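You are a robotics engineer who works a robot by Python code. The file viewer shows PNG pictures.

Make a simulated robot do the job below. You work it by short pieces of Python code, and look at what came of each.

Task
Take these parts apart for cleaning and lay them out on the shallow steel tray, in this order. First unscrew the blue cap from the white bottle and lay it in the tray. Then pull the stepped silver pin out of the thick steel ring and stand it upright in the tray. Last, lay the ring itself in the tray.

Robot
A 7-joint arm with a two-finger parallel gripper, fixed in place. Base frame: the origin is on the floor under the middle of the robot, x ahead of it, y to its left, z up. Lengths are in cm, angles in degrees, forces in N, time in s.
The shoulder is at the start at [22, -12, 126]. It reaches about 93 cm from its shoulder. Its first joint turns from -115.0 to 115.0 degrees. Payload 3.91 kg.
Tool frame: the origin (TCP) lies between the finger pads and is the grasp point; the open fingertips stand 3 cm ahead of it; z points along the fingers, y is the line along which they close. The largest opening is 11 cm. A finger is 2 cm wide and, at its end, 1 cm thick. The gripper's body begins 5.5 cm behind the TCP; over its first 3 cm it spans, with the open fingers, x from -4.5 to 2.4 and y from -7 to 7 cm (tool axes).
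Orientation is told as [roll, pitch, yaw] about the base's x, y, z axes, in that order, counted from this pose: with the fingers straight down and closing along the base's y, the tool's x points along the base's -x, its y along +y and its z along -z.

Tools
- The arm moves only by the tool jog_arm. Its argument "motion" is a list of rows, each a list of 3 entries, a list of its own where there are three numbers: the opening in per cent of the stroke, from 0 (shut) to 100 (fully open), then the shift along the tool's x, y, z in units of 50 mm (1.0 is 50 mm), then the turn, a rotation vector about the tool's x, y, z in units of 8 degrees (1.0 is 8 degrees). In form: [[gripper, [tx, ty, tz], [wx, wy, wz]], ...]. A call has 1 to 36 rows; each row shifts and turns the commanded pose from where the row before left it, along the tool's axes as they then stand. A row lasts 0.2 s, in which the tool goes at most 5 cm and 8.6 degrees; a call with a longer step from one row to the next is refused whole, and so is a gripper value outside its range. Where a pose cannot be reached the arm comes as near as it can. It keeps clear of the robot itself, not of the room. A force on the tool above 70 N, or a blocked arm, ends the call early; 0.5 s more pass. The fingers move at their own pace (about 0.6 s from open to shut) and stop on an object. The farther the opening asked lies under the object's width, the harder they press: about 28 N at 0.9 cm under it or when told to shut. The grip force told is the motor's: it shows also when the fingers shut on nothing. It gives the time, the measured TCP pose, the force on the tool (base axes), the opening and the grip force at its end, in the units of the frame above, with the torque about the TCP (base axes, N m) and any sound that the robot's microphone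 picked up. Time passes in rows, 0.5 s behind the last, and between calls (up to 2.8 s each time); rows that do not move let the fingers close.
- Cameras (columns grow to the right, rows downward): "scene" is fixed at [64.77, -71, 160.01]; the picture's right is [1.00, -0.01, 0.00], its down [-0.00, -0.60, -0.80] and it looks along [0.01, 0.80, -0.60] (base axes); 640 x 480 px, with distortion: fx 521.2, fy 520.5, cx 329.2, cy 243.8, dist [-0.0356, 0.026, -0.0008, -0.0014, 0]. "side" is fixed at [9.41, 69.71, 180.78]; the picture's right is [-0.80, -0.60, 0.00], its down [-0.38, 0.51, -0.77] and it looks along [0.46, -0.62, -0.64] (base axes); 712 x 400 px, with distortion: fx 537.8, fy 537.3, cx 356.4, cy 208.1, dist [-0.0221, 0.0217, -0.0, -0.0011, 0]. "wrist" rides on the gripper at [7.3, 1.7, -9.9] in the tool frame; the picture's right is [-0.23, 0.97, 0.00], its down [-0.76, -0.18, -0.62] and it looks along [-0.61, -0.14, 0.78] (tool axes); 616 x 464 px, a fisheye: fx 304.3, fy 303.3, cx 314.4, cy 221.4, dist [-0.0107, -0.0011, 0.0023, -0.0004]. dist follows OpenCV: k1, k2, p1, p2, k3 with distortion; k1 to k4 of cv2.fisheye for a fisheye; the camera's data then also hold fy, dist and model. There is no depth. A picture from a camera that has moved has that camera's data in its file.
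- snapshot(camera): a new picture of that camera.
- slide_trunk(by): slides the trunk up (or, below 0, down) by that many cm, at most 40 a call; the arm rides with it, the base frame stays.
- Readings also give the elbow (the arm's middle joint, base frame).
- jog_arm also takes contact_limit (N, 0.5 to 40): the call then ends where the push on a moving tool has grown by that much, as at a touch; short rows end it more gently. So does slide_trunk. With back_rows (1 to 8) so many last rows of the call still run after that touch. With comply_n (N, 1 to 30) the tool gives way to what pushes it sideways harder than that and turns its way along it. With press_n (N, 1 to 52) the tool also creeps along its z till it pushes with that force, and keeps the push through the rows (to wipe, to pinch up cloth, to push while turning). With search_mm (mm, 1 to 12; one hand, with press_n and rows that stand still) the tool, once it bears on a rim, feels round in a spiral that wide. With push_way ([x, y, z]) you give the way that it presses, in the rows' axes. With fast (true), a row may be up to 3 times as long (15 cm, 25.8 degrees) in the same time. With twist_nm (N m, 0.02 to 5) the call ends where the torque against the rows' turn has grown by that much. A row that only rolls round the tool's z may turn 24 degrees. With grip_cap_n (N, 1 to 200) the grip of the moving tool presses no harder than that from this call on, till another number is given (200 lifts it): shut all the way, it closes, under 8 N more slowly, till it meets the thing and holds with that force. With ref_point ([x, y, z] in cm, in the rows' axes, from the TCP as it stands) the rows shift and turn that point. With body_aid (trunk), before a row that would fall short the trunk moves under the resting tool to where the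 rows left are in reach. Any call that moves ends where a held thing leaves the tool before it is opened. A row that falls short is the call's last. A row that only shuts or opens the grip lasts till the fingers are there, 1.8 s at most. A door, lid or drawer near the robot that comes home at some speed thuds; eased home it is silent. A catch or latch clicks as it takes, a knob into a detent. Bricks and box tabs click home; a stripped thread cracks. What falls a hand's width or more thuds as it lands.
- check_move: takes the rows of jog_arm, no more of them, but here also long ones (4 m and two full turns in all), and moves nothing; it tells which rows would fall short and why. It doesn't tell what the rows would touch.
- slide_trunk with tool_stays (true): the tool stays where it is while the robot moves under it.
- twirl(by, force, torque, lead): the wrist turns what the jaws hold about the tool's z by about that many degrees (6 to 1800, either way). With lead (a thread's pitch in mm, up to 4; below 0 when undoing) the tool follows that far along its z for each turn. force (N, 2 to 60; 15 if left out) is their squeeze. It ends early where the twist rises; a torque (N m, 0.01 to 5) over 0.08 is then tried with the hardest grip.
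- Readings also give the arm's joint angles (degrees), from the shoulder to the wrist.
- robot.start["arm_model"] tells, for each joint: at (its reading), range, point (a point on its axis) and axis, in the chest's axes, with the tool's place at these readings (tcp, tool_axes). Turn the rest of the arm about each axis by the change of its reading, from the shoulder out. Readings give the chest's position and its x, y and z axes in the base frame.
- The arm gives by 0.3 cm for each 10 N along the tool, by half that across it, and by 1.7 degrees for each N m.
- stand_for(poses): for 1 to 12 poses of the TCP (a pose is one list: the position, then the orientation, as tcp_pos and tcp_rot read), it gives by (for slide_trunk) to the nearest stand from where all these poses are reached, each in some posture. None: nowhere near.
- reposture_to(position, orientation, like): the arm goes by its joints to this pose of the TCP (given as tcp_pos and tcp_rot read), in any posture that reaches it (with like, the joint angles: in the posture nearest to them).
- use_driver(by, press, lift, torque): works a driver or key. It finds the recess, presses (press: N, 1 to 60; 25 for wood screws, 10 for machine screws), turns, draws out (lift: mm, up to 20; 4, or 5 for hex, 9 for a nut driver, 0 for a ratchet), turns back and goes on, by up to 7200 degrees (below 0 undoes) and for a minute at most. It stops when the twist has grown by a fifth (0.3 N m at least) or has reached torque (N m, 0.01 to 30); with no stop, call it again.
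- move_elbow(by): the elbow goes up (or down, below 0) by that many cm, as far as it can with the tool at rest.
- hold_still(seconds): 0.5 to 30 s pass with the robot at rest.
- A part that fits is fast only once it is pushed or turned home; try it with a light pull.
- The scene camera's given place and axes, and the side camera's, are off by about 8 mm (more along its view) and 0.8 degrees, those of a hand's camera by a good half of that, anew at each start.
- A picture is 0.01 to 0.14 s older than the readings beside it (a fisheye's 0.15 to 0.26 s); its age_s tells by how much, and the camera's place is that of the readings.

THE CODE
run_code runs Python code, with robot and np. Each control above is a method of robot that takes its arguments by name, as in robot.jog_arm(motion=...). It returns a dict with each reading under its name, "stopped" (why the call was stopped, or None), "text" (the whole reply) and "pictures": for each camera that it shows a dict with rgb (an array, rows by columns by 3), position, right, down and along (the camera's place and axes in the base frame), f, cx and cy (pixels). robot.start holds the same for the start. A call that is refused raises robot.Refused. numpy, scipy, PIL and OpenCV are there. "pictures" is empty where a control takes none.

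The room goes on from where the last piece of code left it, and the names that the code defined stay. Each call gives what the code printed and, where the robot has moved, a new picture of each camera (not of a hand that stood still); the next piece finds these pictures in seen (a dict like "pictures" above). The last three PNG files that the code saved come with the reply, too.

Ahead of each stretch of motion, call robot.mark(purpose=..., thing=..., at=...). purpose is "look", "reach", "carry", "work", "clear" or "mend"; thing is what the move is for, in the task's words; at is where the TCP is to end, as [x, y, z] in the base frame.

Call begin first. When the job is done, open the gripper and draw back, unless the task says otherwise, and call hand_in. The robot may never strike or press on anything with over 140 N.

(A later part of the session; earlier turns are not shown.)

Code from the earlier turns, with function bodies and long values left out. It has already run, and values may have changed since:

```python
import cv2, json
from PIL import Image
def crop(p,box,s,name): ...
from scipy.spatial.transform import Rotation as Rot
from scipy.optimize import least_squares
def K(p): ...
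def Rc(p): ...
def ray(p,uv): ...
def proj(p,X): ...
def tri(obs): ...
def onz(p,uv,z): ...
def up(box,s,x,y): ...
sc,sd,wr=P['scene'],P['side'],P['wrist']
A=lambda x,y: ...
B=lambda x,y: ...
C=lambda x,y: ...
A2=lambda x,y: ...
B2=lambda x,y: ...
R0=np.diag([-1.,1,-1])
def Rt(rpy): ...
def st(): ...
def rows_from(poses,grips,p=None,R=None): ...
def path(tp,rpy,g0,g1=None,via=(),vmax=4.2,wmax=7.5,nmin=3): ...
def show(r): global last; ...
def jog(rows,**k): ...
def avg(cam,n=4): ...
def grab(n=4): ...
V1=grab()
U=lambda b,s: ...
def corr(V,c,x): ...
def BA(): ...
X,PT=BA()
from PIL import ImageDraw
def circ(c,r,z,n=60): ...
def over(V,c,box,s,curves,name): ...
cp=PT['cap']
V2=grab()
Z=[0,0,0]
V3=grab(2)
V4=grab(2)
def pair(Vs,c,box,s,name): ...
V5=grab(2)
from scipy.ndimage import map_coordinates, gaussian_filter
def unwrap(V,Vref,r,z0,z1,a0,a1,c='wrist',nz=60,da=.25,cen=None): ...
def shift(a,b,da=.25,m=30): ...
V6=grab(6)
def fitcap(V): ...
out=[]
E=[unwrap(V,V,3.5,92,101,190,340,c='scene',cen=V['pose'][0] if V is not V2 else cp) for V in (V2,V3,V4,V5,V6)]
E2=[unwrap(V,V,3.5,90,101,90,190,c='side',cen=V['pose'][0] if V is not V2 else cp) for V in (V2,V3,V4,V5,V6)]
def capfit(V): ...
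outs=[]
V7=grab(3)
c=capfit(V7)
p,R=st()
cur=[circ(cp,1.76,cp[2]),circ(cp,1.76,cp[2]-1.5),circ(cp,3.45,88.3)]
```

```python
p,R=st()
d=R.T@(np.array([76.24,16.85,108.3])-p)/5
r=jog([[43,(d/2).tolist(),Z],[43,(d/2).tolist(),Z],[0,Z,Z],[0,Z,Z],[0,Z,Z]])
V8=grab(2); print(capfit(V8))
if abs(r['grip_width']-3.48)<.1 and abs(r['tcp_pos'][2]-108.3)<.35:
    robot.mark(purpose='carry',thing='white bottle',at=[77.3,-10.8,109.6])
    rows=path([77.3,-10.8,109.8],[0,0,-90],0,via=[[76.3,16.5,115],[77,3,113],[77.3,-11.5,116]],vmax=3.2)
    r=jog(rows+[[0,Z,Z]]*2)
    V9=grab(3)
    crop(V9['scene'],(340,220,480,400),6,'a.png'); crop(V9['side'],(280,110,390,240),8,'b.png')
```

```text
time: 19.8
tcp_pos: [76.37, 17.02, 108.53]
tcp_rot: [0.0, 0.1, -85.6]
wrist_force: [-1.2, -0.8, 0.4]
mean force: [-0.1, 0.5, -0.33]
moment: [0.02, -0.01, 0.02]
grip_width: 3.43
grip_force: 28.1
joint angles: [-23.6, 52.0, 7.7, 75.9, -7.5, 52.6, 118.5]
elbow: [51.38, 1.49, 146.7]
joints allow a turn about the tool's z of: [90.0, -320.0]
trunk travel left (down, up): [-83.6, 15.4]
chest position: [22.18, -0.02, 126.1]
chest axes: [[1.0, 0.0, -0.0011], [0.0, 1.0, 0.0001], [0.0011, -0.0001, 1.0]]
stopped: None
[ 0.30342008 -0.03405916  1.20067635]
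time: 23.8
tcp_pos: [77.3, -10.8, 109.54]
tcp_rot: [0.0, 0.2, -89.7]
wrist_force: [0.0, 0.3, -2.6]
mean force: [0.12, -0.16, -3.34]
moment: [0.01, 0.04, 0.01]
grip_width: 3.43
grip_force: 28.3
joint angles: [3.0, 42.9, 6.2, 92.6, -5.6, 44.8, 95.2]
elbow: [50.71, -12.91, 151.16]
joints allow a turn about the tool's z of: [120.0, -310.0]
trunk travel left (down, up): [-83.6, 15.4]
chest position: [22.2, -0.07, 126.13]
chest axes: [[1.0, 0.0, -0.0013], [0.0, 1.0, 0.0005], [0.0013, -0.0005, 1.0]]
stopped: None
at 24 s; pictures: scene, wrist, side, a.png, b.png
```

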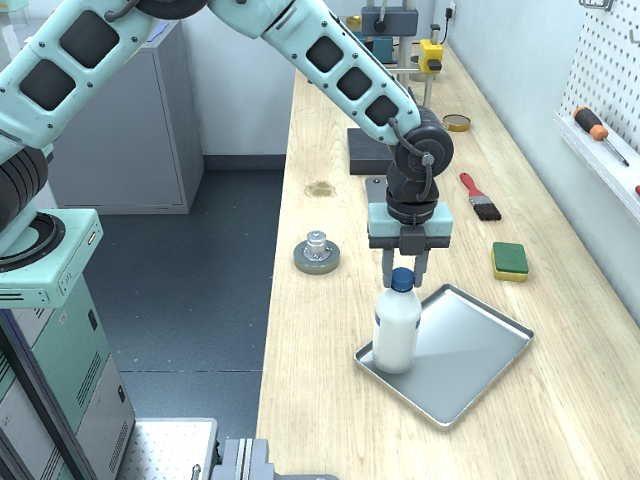

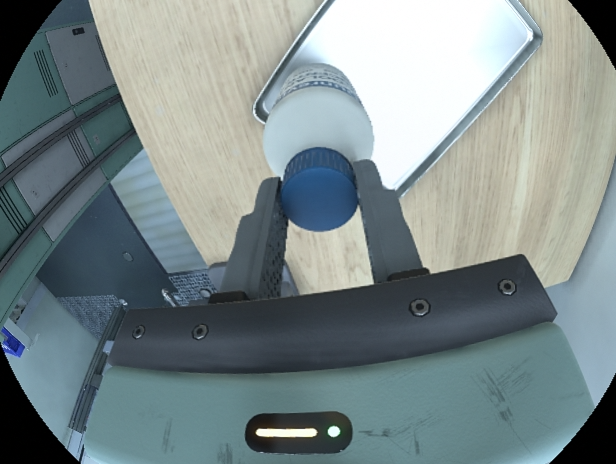

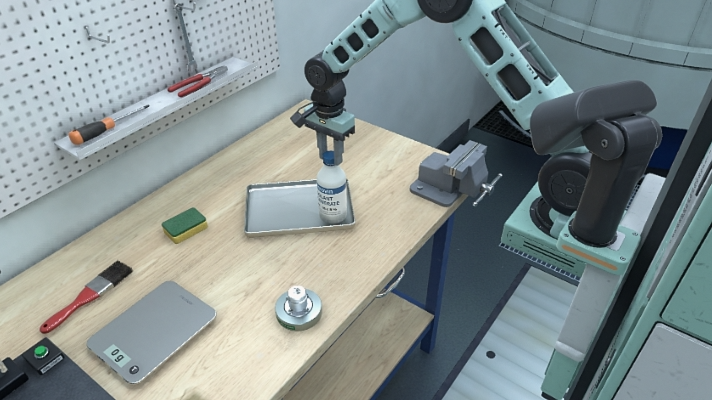

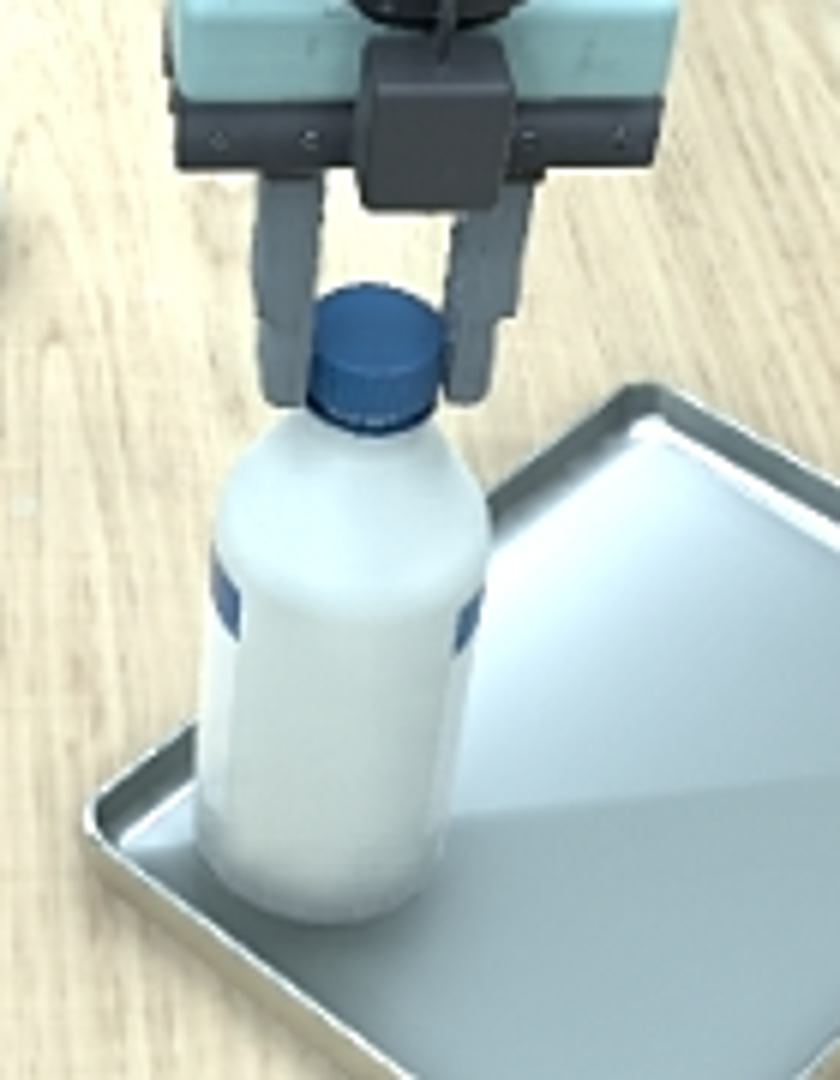

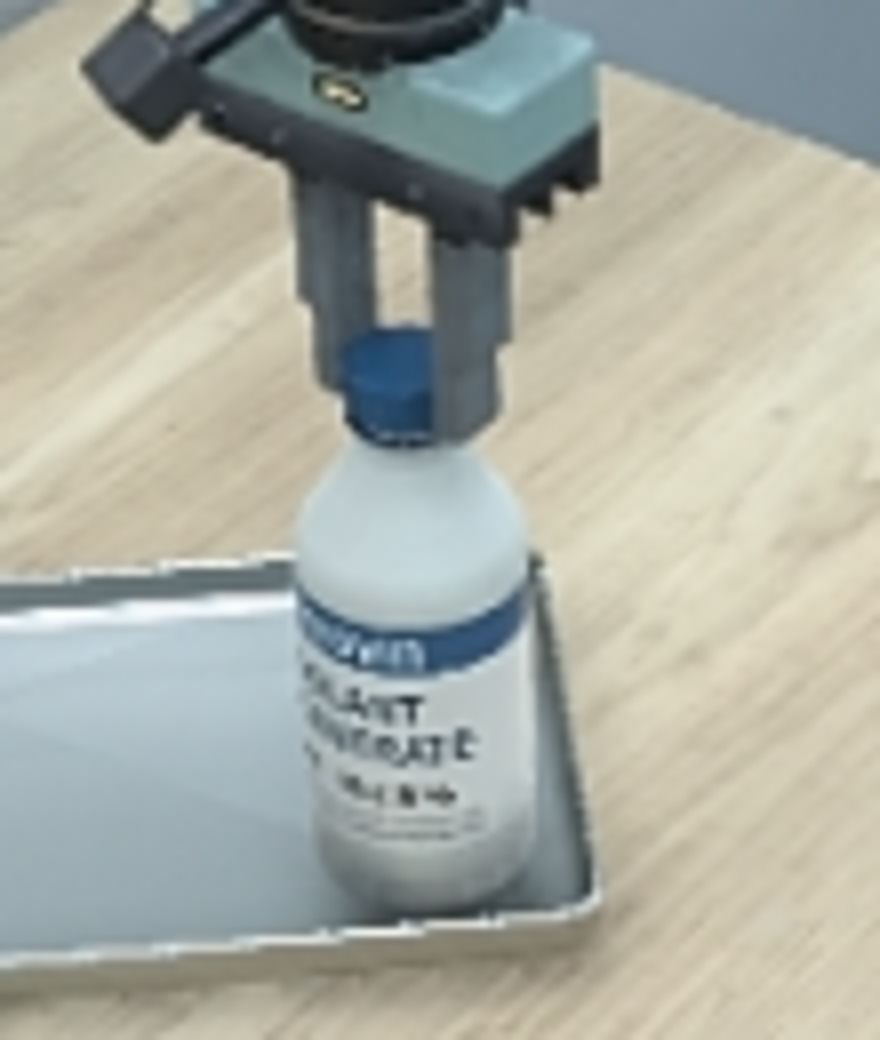

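```python
r=jog([[0,[0,0,.06],Z]]*5,contact_limit=5)
robot.mark(purpose='work',thing='blue cap',at=[77.3,-10.8,108.6])
r=jog([[0,Z,Z]]*6+[[0,Z,[0,0,-0.5]]]*3+[[0,Z,Z]]*2,press_n=33)
V10=grab(3)
def lab(Va,Vb):
    yaw=Rot.from_matrix(Va['pose'][1]@R0).as_euler('xyz',degrees=True)[2]+180
    return 'label',shift(unwrap(Va,Va,3.5,93,100,yaw-55,yaw+45),unwrap(Vb,Va,3.5,93,100,yaw-55,yaw+45),m=70),'cap',shift(unwrap(Va,Va,1.78,Va['pose'][0][2]-2.8,Va['pose'][0][2]-1.7,yaw-45,yaw+35),unwrap(Vb,Va,1.78,Va['pose'][0][2]-2.8,Va['pose'][0][2]-1.7,yaw-45,yaw+35),m=17)
print(lab(V9,V10))
pair([V9,V10],'scene',(350,255,440,390),6,'a.png')
pair([V9,V10],'wrist',(245,50,395,250),4,'c.png')
```

```text
time: 25.2
tcp_pos: [77.38, -10.75, 108.82]
tcp_rot: [-0.1, 0.2, -89.7]
wrist_force: [0.1, -0.4, -2.1]
moment: [-0.02, 0.02, 0.0]
grip_width: 3.43
grip_force: 28.3
joint angles: [2.9, 43.5, 6.0, 92.7, -5.5, 44.2, 95.1]
elbow: [50.82, -13.12, 151.15]
joints allow a turn about the tool's z of: [120.0, -310.0]
trunk travel left (down, up): [-83.6, 15.4]
chest position: [22.19, -0.07, 126.12]
chest axes: [[1.0, 0.0, -0.0012], [0.0, 1.0, 0.0005], [0.0012, -0.0005, 1.0]]
stopped in row 5: the force on the tool changed by as much as was asked; the commanded pose now lies on the row's line, as far along as the tool got
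stopped: stopped in row 5: the force on the tool changed by as much as was asked; the commanded pose now lies on the row's line, as far along as the tool got
time: 27.6
tcp_pos: [77.42, -10.8, 108.8]
tcp_rot: [0.3, 0.2, -78.6]
wrist_force: [-0.3, 0.0, 29.9]
mean force: [-0.98, -0.68, 28.73]
moment: [-0.02, 0.23, -0.24]
grip_width: 3.43
grip_force: 27.8
joint angles: [4.5, 43.9, 8.3, 92.4, -8.0, 43.9, 85.9]
elbow: [51.06, -13.76, 151.08]
joints allow a turn about the tool's z of: [140.0, -300.0]
trunk travel left (down, up): [-83.6, 15.4]
chest position: [22.03, 0.09, 125.98]
chest axes: [[1.0, 0.0, -0.0001], [0.0, 1.0, 0.0004], [0.0001, -0.0004, 1.0]]
stopped: None
('label', (np.float64(0.25), np.float64(0.9)), 'cap', (np.float64(0.0), np.float64(0.86)))
at 28 s; pictures: scene, wrist, side, a.png, c.png
```

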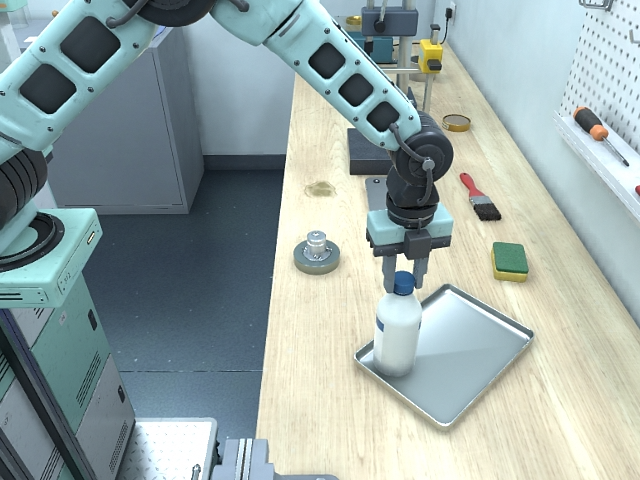

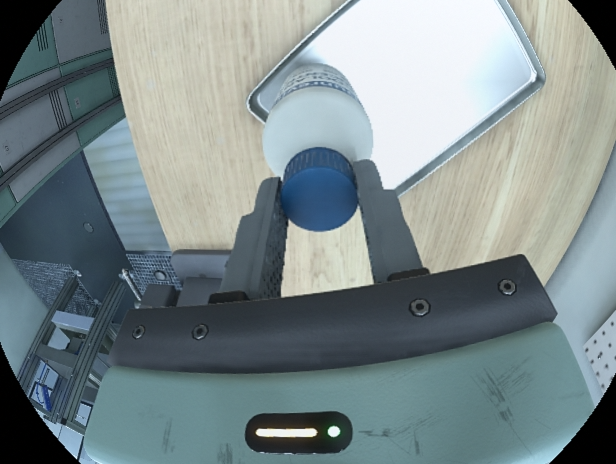

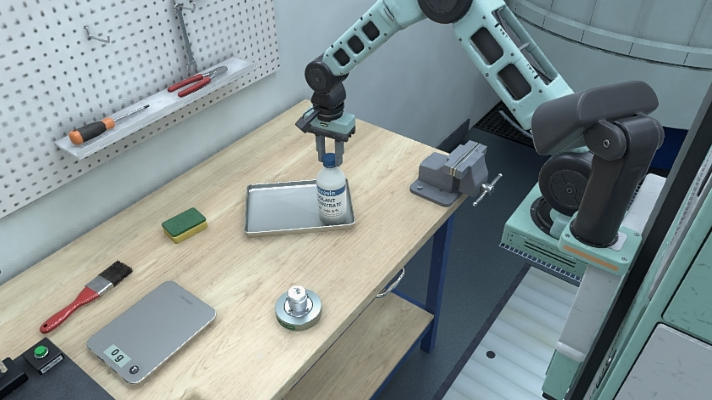

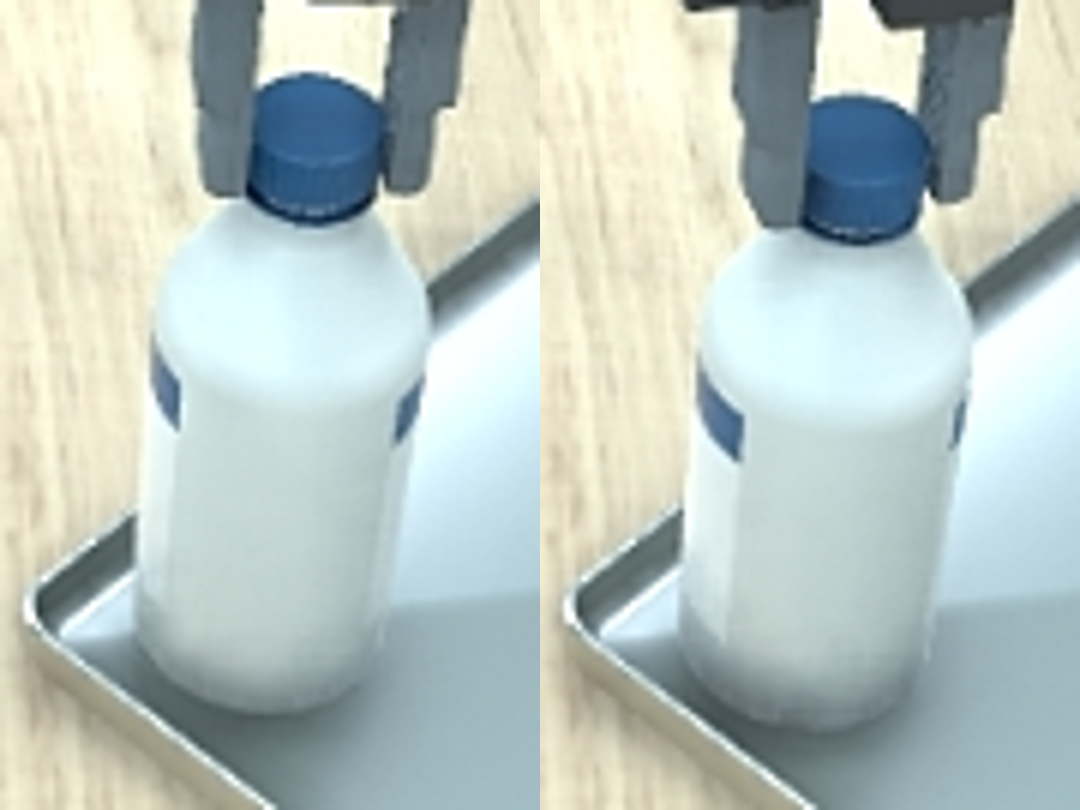

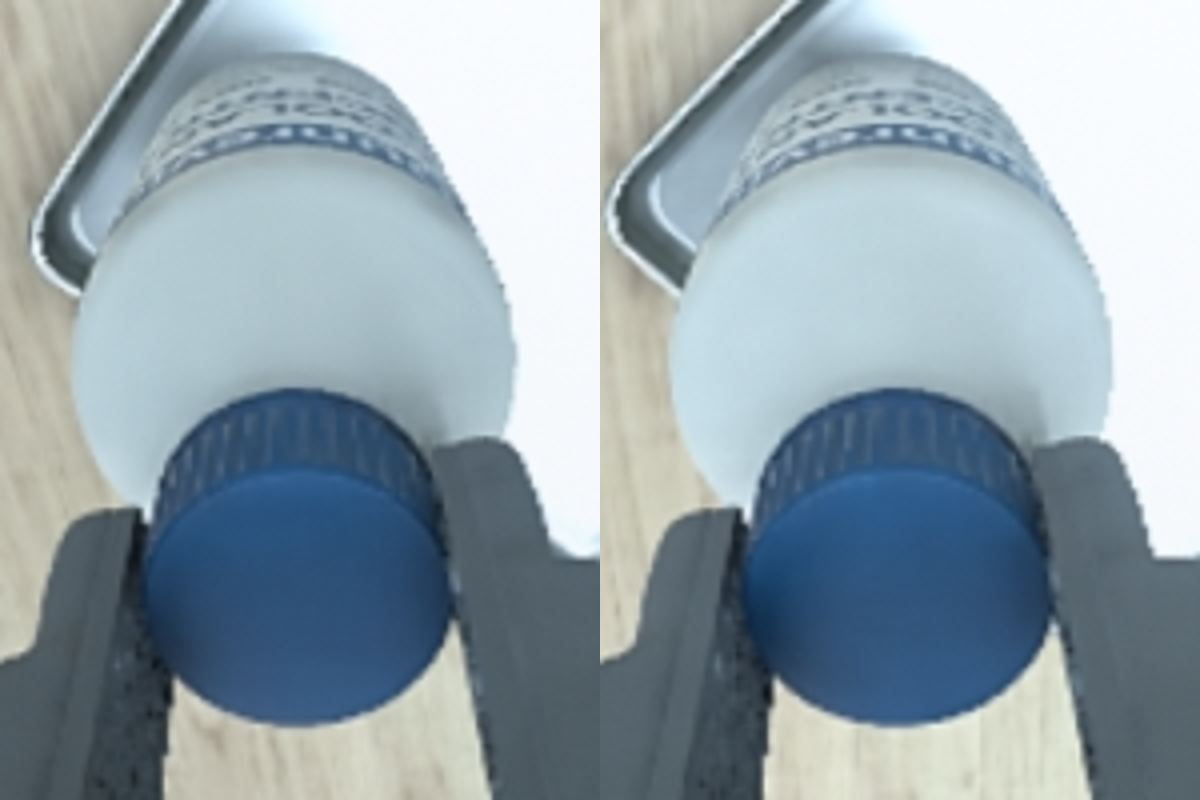

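```python
def rrect(c,ang,a,b,r,z,n=40):
    pts=[]
    for sx,sy,a0 in ((1,1,0),(-1,1,90),(-1,-1,180),(1,-1,270)):
        for t in np.radians(np.linspace(a0,a0+90,6)): pts.append([sx*(a-r)+r*np.cos(t),sy*(b-r)+r*np.sin(t)])
    pts=np.array(pts+[pts[0]]); o=[]
    for p0,p1 in zip(pts,pts[1:]):
        k=max(1,int(np.linalg.norm(p1-p0)/.5)); o+= [p0+(p1-p0)*i/k for i in range(k)]
    o=np.array(o); t=np.radians(ang); M=np.array([[np.cos(t),-np.sin(t)],[np.sin(t),np.cos(t)]])
    return np.c_[o@M.T+np.array(c[:2]),np.full(len(o),z)]
def ortho(V,c,x0,x1,y0,y1,z,s,name,curves=()):
    cam=corr(V,c,X); xs=np.arange(x0,x1,1/s); ys=np.arange(y1,y0,-1/s); xx,yy=np.meshgrid(xs,ys)
    uv=proj(cam,np.c_[xx.ravel(),yy.ravel(),np.full(xx.size,z)]).reshape(xx.shape+(2,)).astype(np.float32)
    im=Image.fromarray(cv2.remap(V[c]['rgb'],uv[...,0],uv[...,1],cv2.INTER_CUBIC)); d=ImageDraw.Draw(im)
    for x in range(int(np.ceil(x0/5))*5,int(x1)+1,5):
        for y in range(int(np.ceil(y0/5))*5,int(y1)+1,5):
            u,v=(x-x0)*s,(y1-y)*s; d.line([u-4,v,u+4,v],fill=(0,0,255)); d.line([u,v-4,u,v+4],fill=(0,0,255)); d.text((u+3,v+2),f'{x},{y}',fill=(0,0,255))
    for cu in curves:
        for q in cu:
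            u,v=(q[0]-x0)*s,(y1-q[1])*s; d.ellipse([u-1,v-1,u+1,v+1],fill=(255,0,0))
    im.save(name)
TC=np.array([86.94,-8.42]); TA=43.1
cur=[rrect(TC,TA,14.0,9.95,1.2,89.75)]
ortho(V10,'wrist',67,106,-28,11,89.75,28,'a.png',cur)
ortho(V1,'scene',67,106,-28,11,89.75,28,'b.png',cur)
ortho(V1,'side',67,106,-28,11,89.75,28,'c.png',cur)
```

```text
at 28 s; pictures: a.png, b.png, c.png
```

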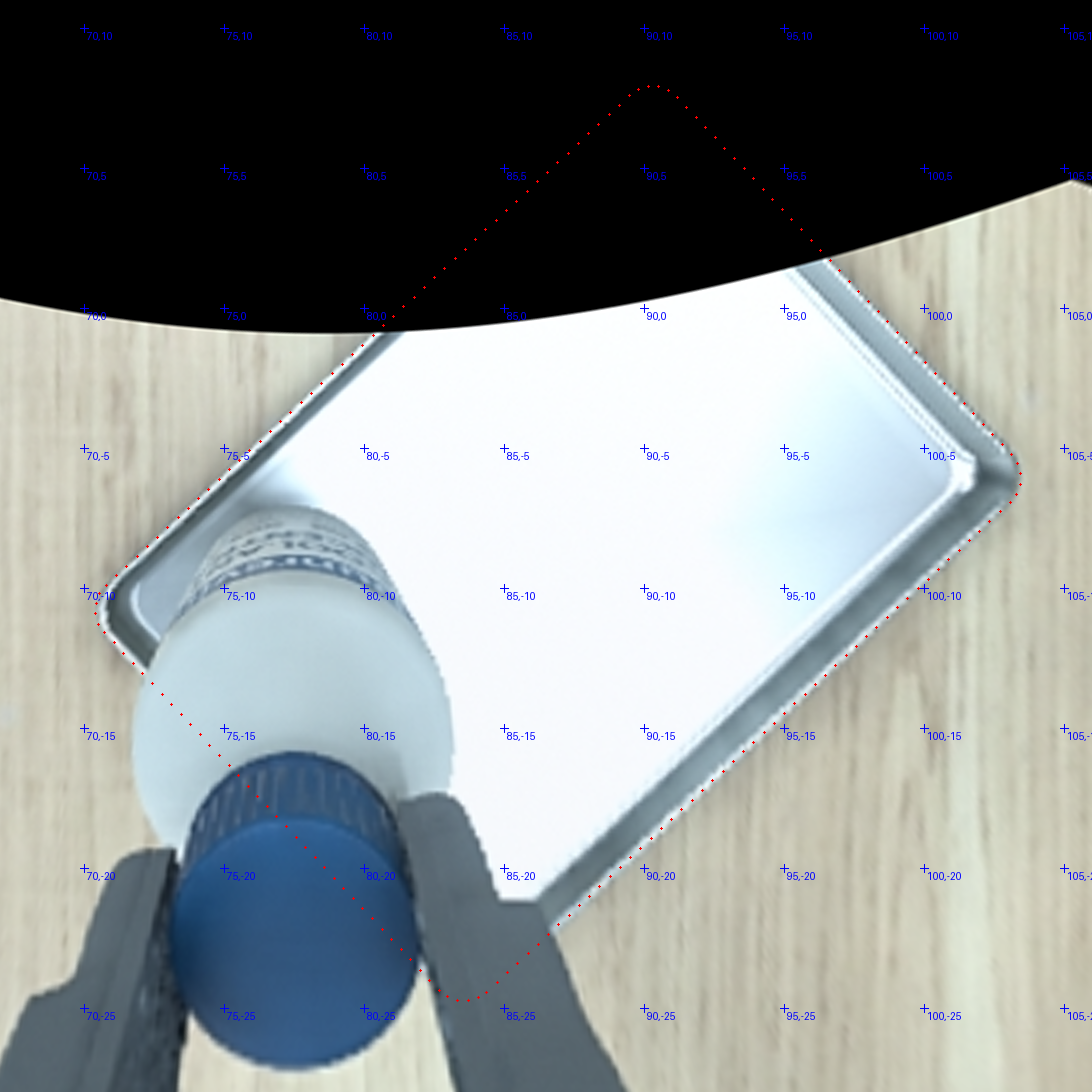

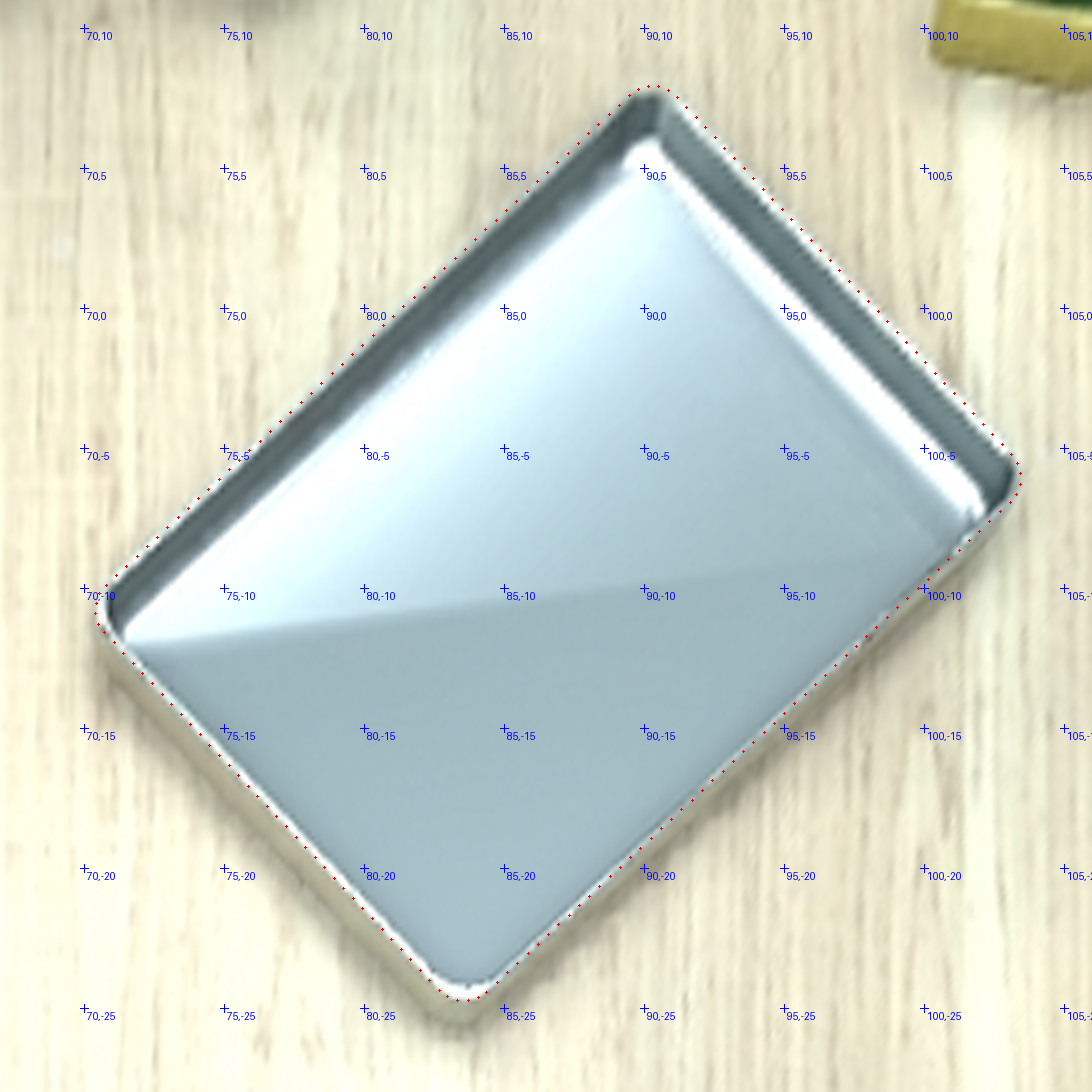

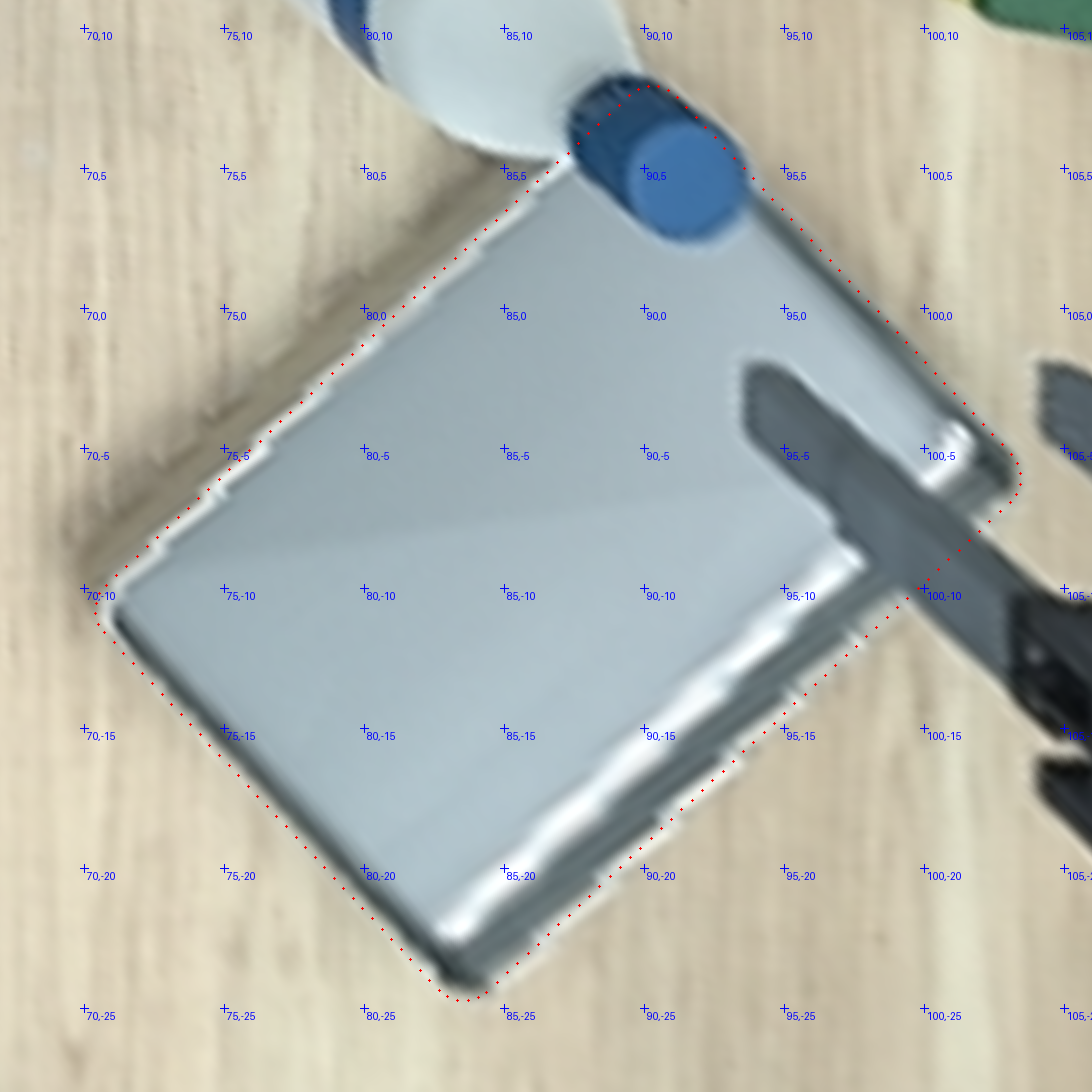

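```python
robot.mark(purpose='carry',thing='white bottle',at=[75.2,-10.9,108.9])
r=jog([[0,[0,0,-.16],Z],[0,[0,0,-.16],Z],[0,[0,0,-.04],Z],[0,Z,Z],[0,Z,Z]])
if r['mean force'][2]<1:
    p,R=st()
    r=jog(path([75.15,-10.9,p[2]],[0,0,-48],0,vmax=.6)+[[0,Z,Z]]*2)
V11=grab(3)
ortho(V11,'scene',67,106,-28,11,89.75,28,'b.png',cur)
crop(V11['side'],(290,150,380,240),10,'a.png')
crop(V11['wrist'],(220,20,420,260),4,'c.png')
```

```text
time: 28.9
tcp_pos: [77.27, -10.84, 109.11]
tcp_rot: [0.1, 0.2, -78.0]
wrist_force: [0.7, -0.1, -3.2]
mean force: [0.07, -0.43, -2.94]
moment: [-0.03, -0.03, -0.02]
grip_width: 3.43
grip_force: 27.8
joint angles: [4.5, 43.3, 8.4, 92.9, -7.9, 44.2, 85.3]
elbow: [50.83, -13.56, 151.35]
joints allow a turn about the tool's z of: [140.0, -300.0]
trunk travel left (down, up): [-83.6, 15.4]
chest position: [22.12, -0.01, 125.92]
chest axes: [[1.0, 0.0, -0.0013], [0.0, 1.0, 0.0005], [0.0013, -0.0005, 1.0]]
stopped: None
time: 30.8
tcp_pos: [75.2, -11.03, 109.15]
tcp_rot: [0.2, -0.1, -47.8]
wrist_force: [0.8, 1.8, -3.5]
mean force: [1.08, 0.58, -3.78]
moment: [0.21, -0.16, -0.03]
grip_width: 3.43
grip_force: 27.6
joint angles: [9.5, 41.5, 15.1, 97.9, -14.7, 42.3, 60.8]
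elbow: [49.85, -15.63, 152.29]
joints allow a turn about the tool's z of: [170.0, -270.0]
trunk travel left (down, up): [-83.6, 15.4]
chest position: [22.13, -0.0, 125.92]
chest axes: [[1.0, 0.0, -0.0013], [0.0, 1.0, 0.0005], [0.0013, -0.0005, 1.0]]
stopped: None
at 31 s; pictures: scene, wrist, side, b.png, a.png, c.png
```

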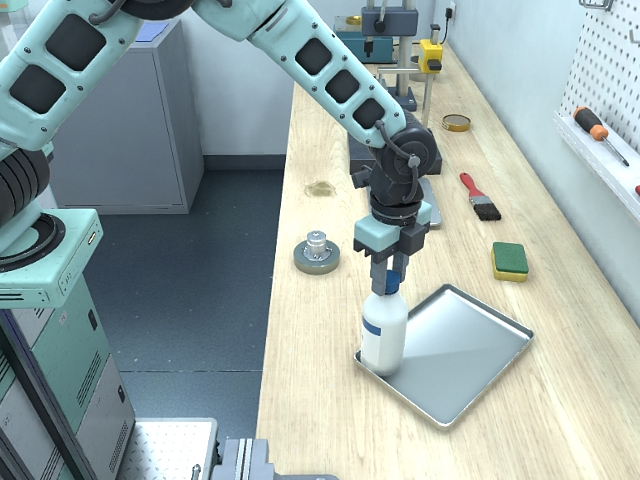

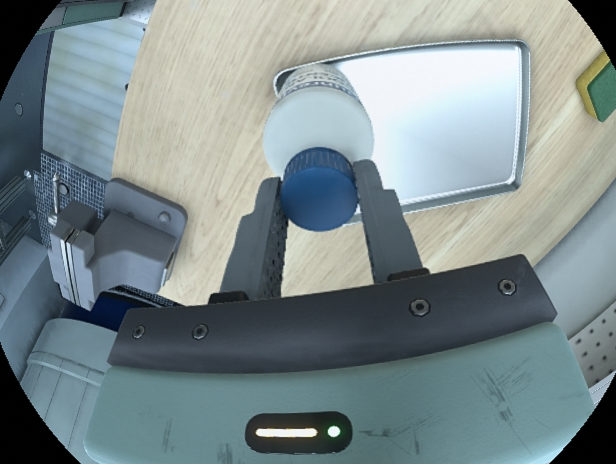

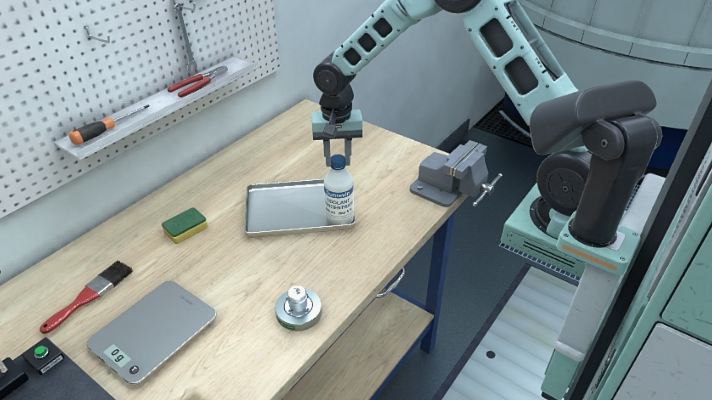

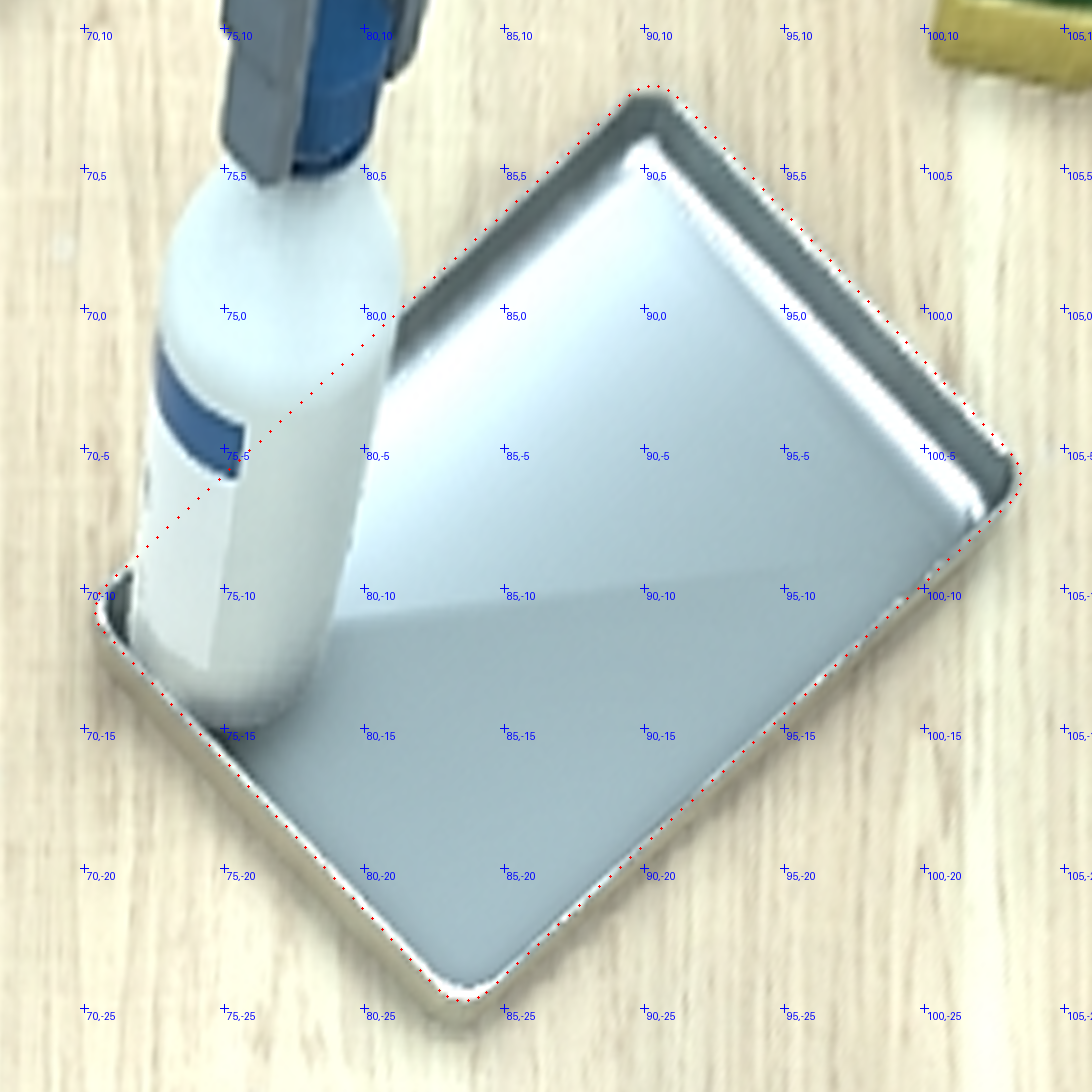

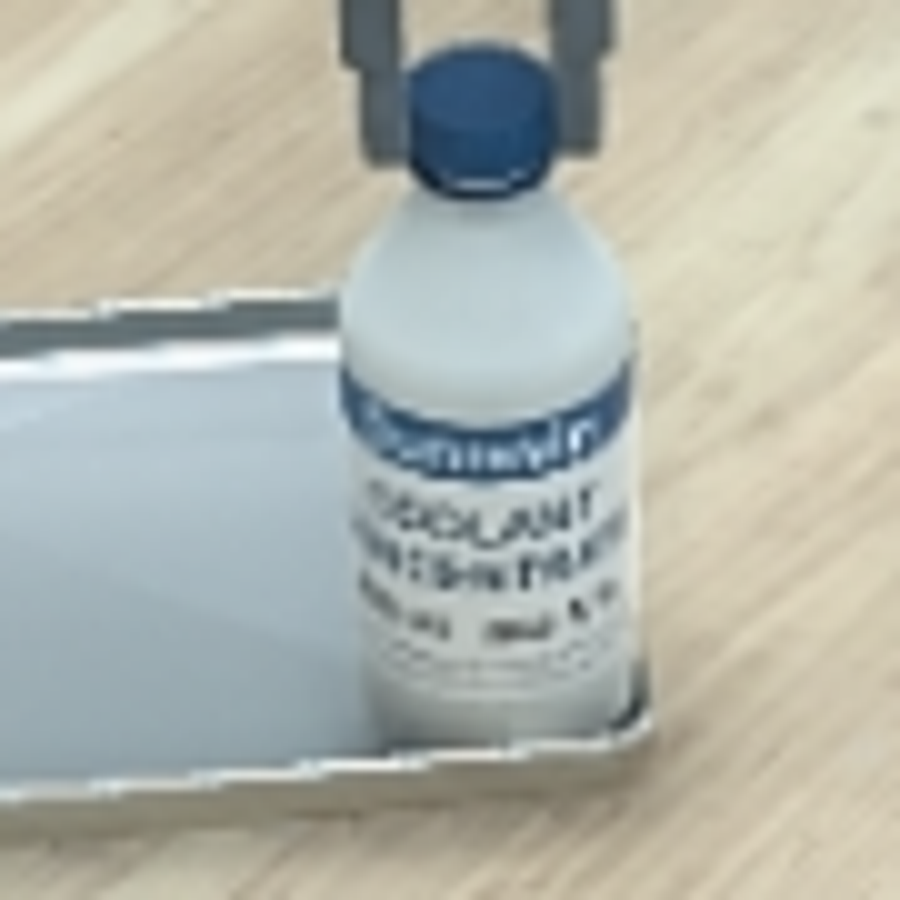

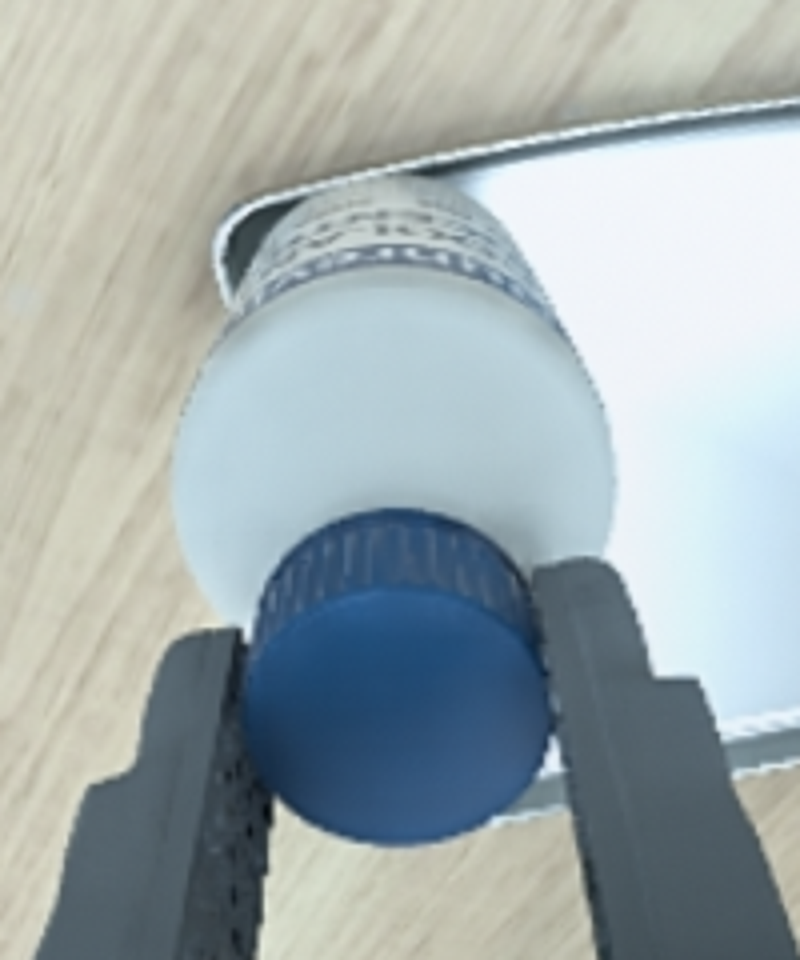

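```python
robot.mark(purpose='work',thing='blue cap',at=[74.4,-11.6,108.8])
p,R=st(); dd=np.array([np.cos(np.radians(215)),np.sin(np.radians(215)),0])
sh=(R.T@(dd*1.0)/5/3).tolist(); rv=(R.T@(np.cross([0,0,1],dd)*2.0)/8/3).tolist()
r=jog([[0,Z,Z]]*5+[[0,sh,rv]]*3+[[0,Z,Z]]+[[0,Z,[0,0,-0.5]]]*4+[[0,Z,Z]]*2,press_n=36)
V12=grab(3)
print(lab(V11,V12),capfit(V11),capfit(V12))
pair([V11,V12],'side',(300,145,370,235),8,'a.png')
pair([V11,V12],'wrist',(245,50,395,250),4,'c.png')
```

```text
time: 34.0
tcp_pos: [74.62, -11.41, 109.04]
tcp_rot: [2.1, -1.2, -32.6]
wrist_force: [3.8, 1.9, 32.8]
mean force: [3.73, 2.0, 32.44]
moment: [0.17, 0.02, -0.29]
grip_width: 3.43
grip_force: 28.5
joint angles: [13.2, 41.3, 18.9, 100.5, -18.1, 39.0, 47.7]
elbow: [49.42, -17.37, 152.64]
joints allow a turn about the tool's z of: [190.0, -250.0]
trunk travel left (down, up): [-83.6, 15.4]
chest position: [22.14, -0.08, 126.01]
chest axes: [[1.0, 0.0, -0.0002], [0.0, 1.0, 0.0003], [0.0002, -0.0003, 1.0]]
stopped: None
('label', (np.float64(1.0), np.float64(0.12)), 'cap', (np.float64(0.0), np.float64(0.93))) [-0.93756157 -0.21458408  3.70125942] [0.26152911 0.18078169 1.14599624]
at 34 s; pictures: scene, wrist, side, a.png, c.png
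```

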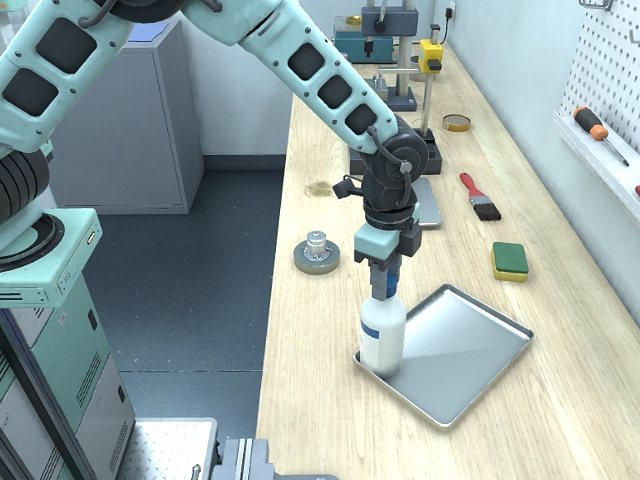

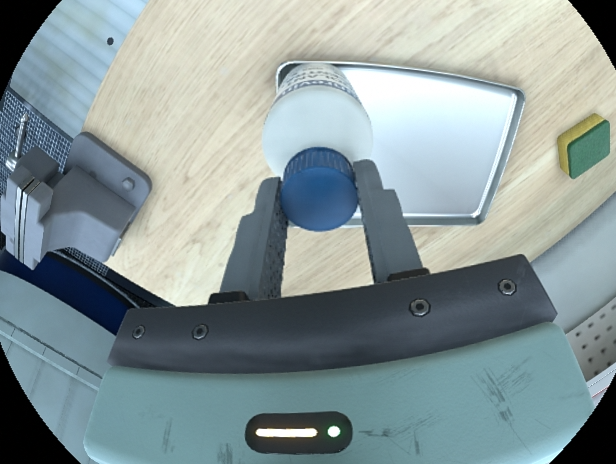

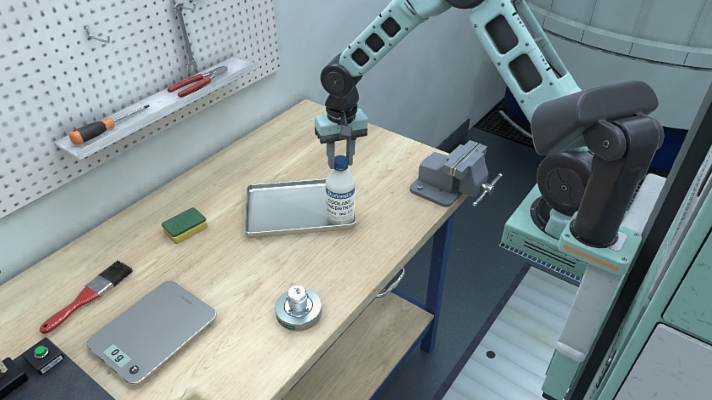

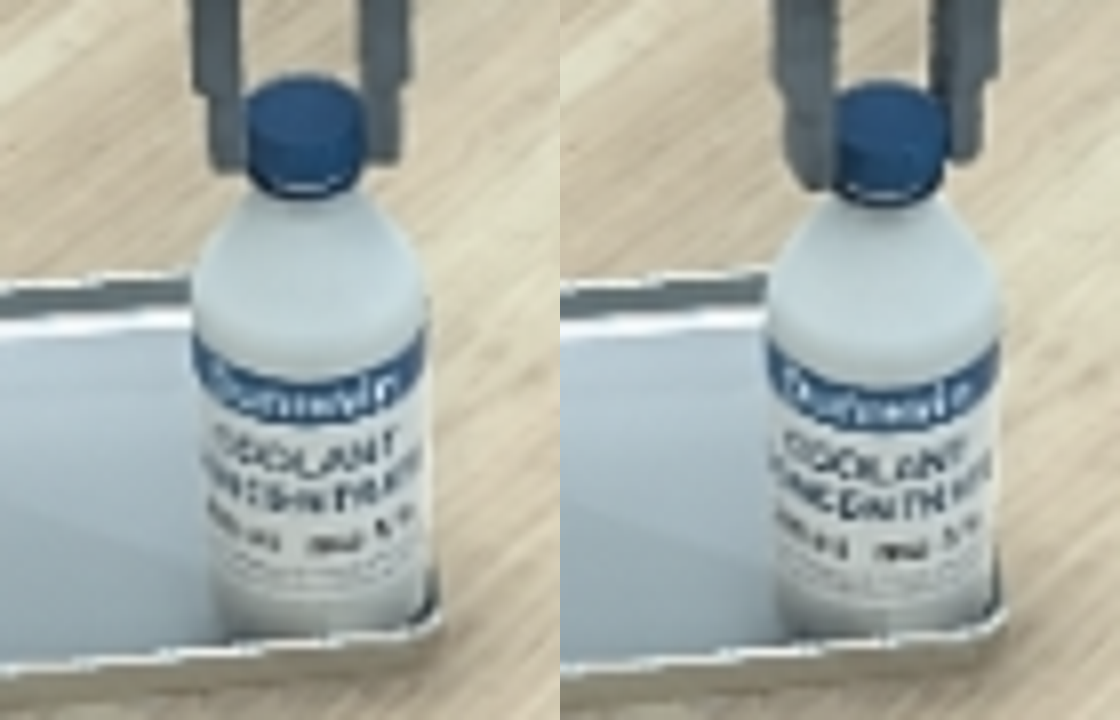

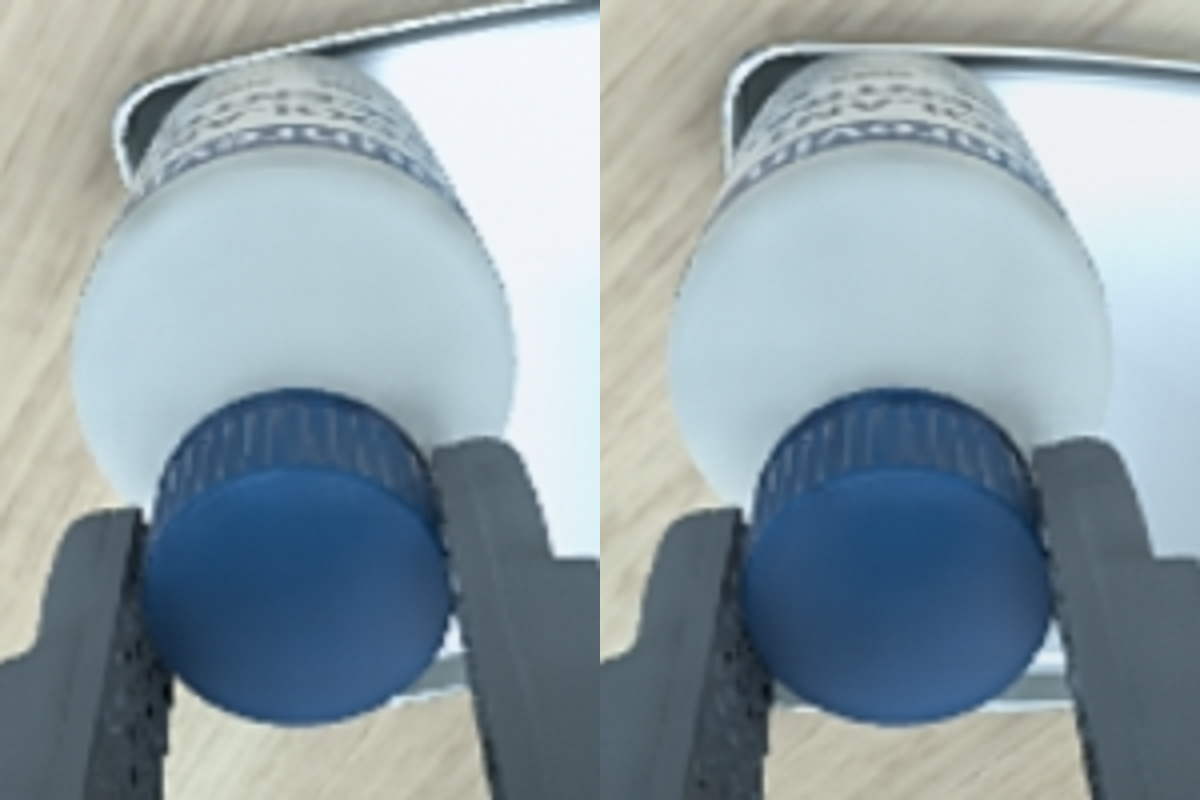

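```python
r=jog([[0,Z,[0,0,-0.6]]]*6+[[0,Z,Z]]*2,press_n=35)
V13=grab(3)
def sideang(V,cen,ref=None):
    cam=V['side']['position']; a=np.degrees(np.arctan2(cam[1]-cen[1],cam[0]-cen[0]))
    return unwrap(V,V,3.5,90.5,101,80,180,c='side',cen=cen)
def mid(V): p,R=V['pose']; return p+R[:,2]*12.5
print([shift(sideang(V11,mid(V11)),sideang(V,mid(V)),m=140) for V in (V12,V13)], lab(V12,V13))
pair([V12,V13],'side',(300,145,370,235),8,'a.png')
pair([V12,V13],'scene',(345,255,435,390),6,'b.png')
pair([V12,V13],'wrist',(245,50,395,250),4,'c.png')
```

```text
time: 35.8
tcp_pos: [74.69, -11.14, 108.97]
tcp_rot: [1.3, -2.5, -3.3]
wrist_force: [4.5, 2.5, 31.8]
mean force: [3.18, 2.62, 31.83]
moment: [0.16, 0.03, -0.08]
grip_width: 3.43
grip_force: 27.5
joint angles: [17.9, 42.2, 25.5, 100.9, -25.3, 39.8, 24.1]
elbow: [49.24, -18.87, 152.17]
joints allow a turn about the tool's z of: [220.0, -230.0]
trunk travel left (down, up): [-83.6, 15.4]
chest position: [22.14, -0.08, 126.01]
chest axes: [[1.0, 0.0, -0.0002], [0.0, 1.0, 0.0003], [0.0002, -0.0003, 1.0]]
stopped: None
[(np.float64(1.5), np.float64(0.33)), (np.float64(7.5), np.float64(0.35))] ('label', (np.float64(4.0), np.float64(0.29)), 'cap', (np.float64(-0.25), np.float64(0.81)))
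at 36 s; pictures: scene, wrist, side, a.png, b.png, c.png
```

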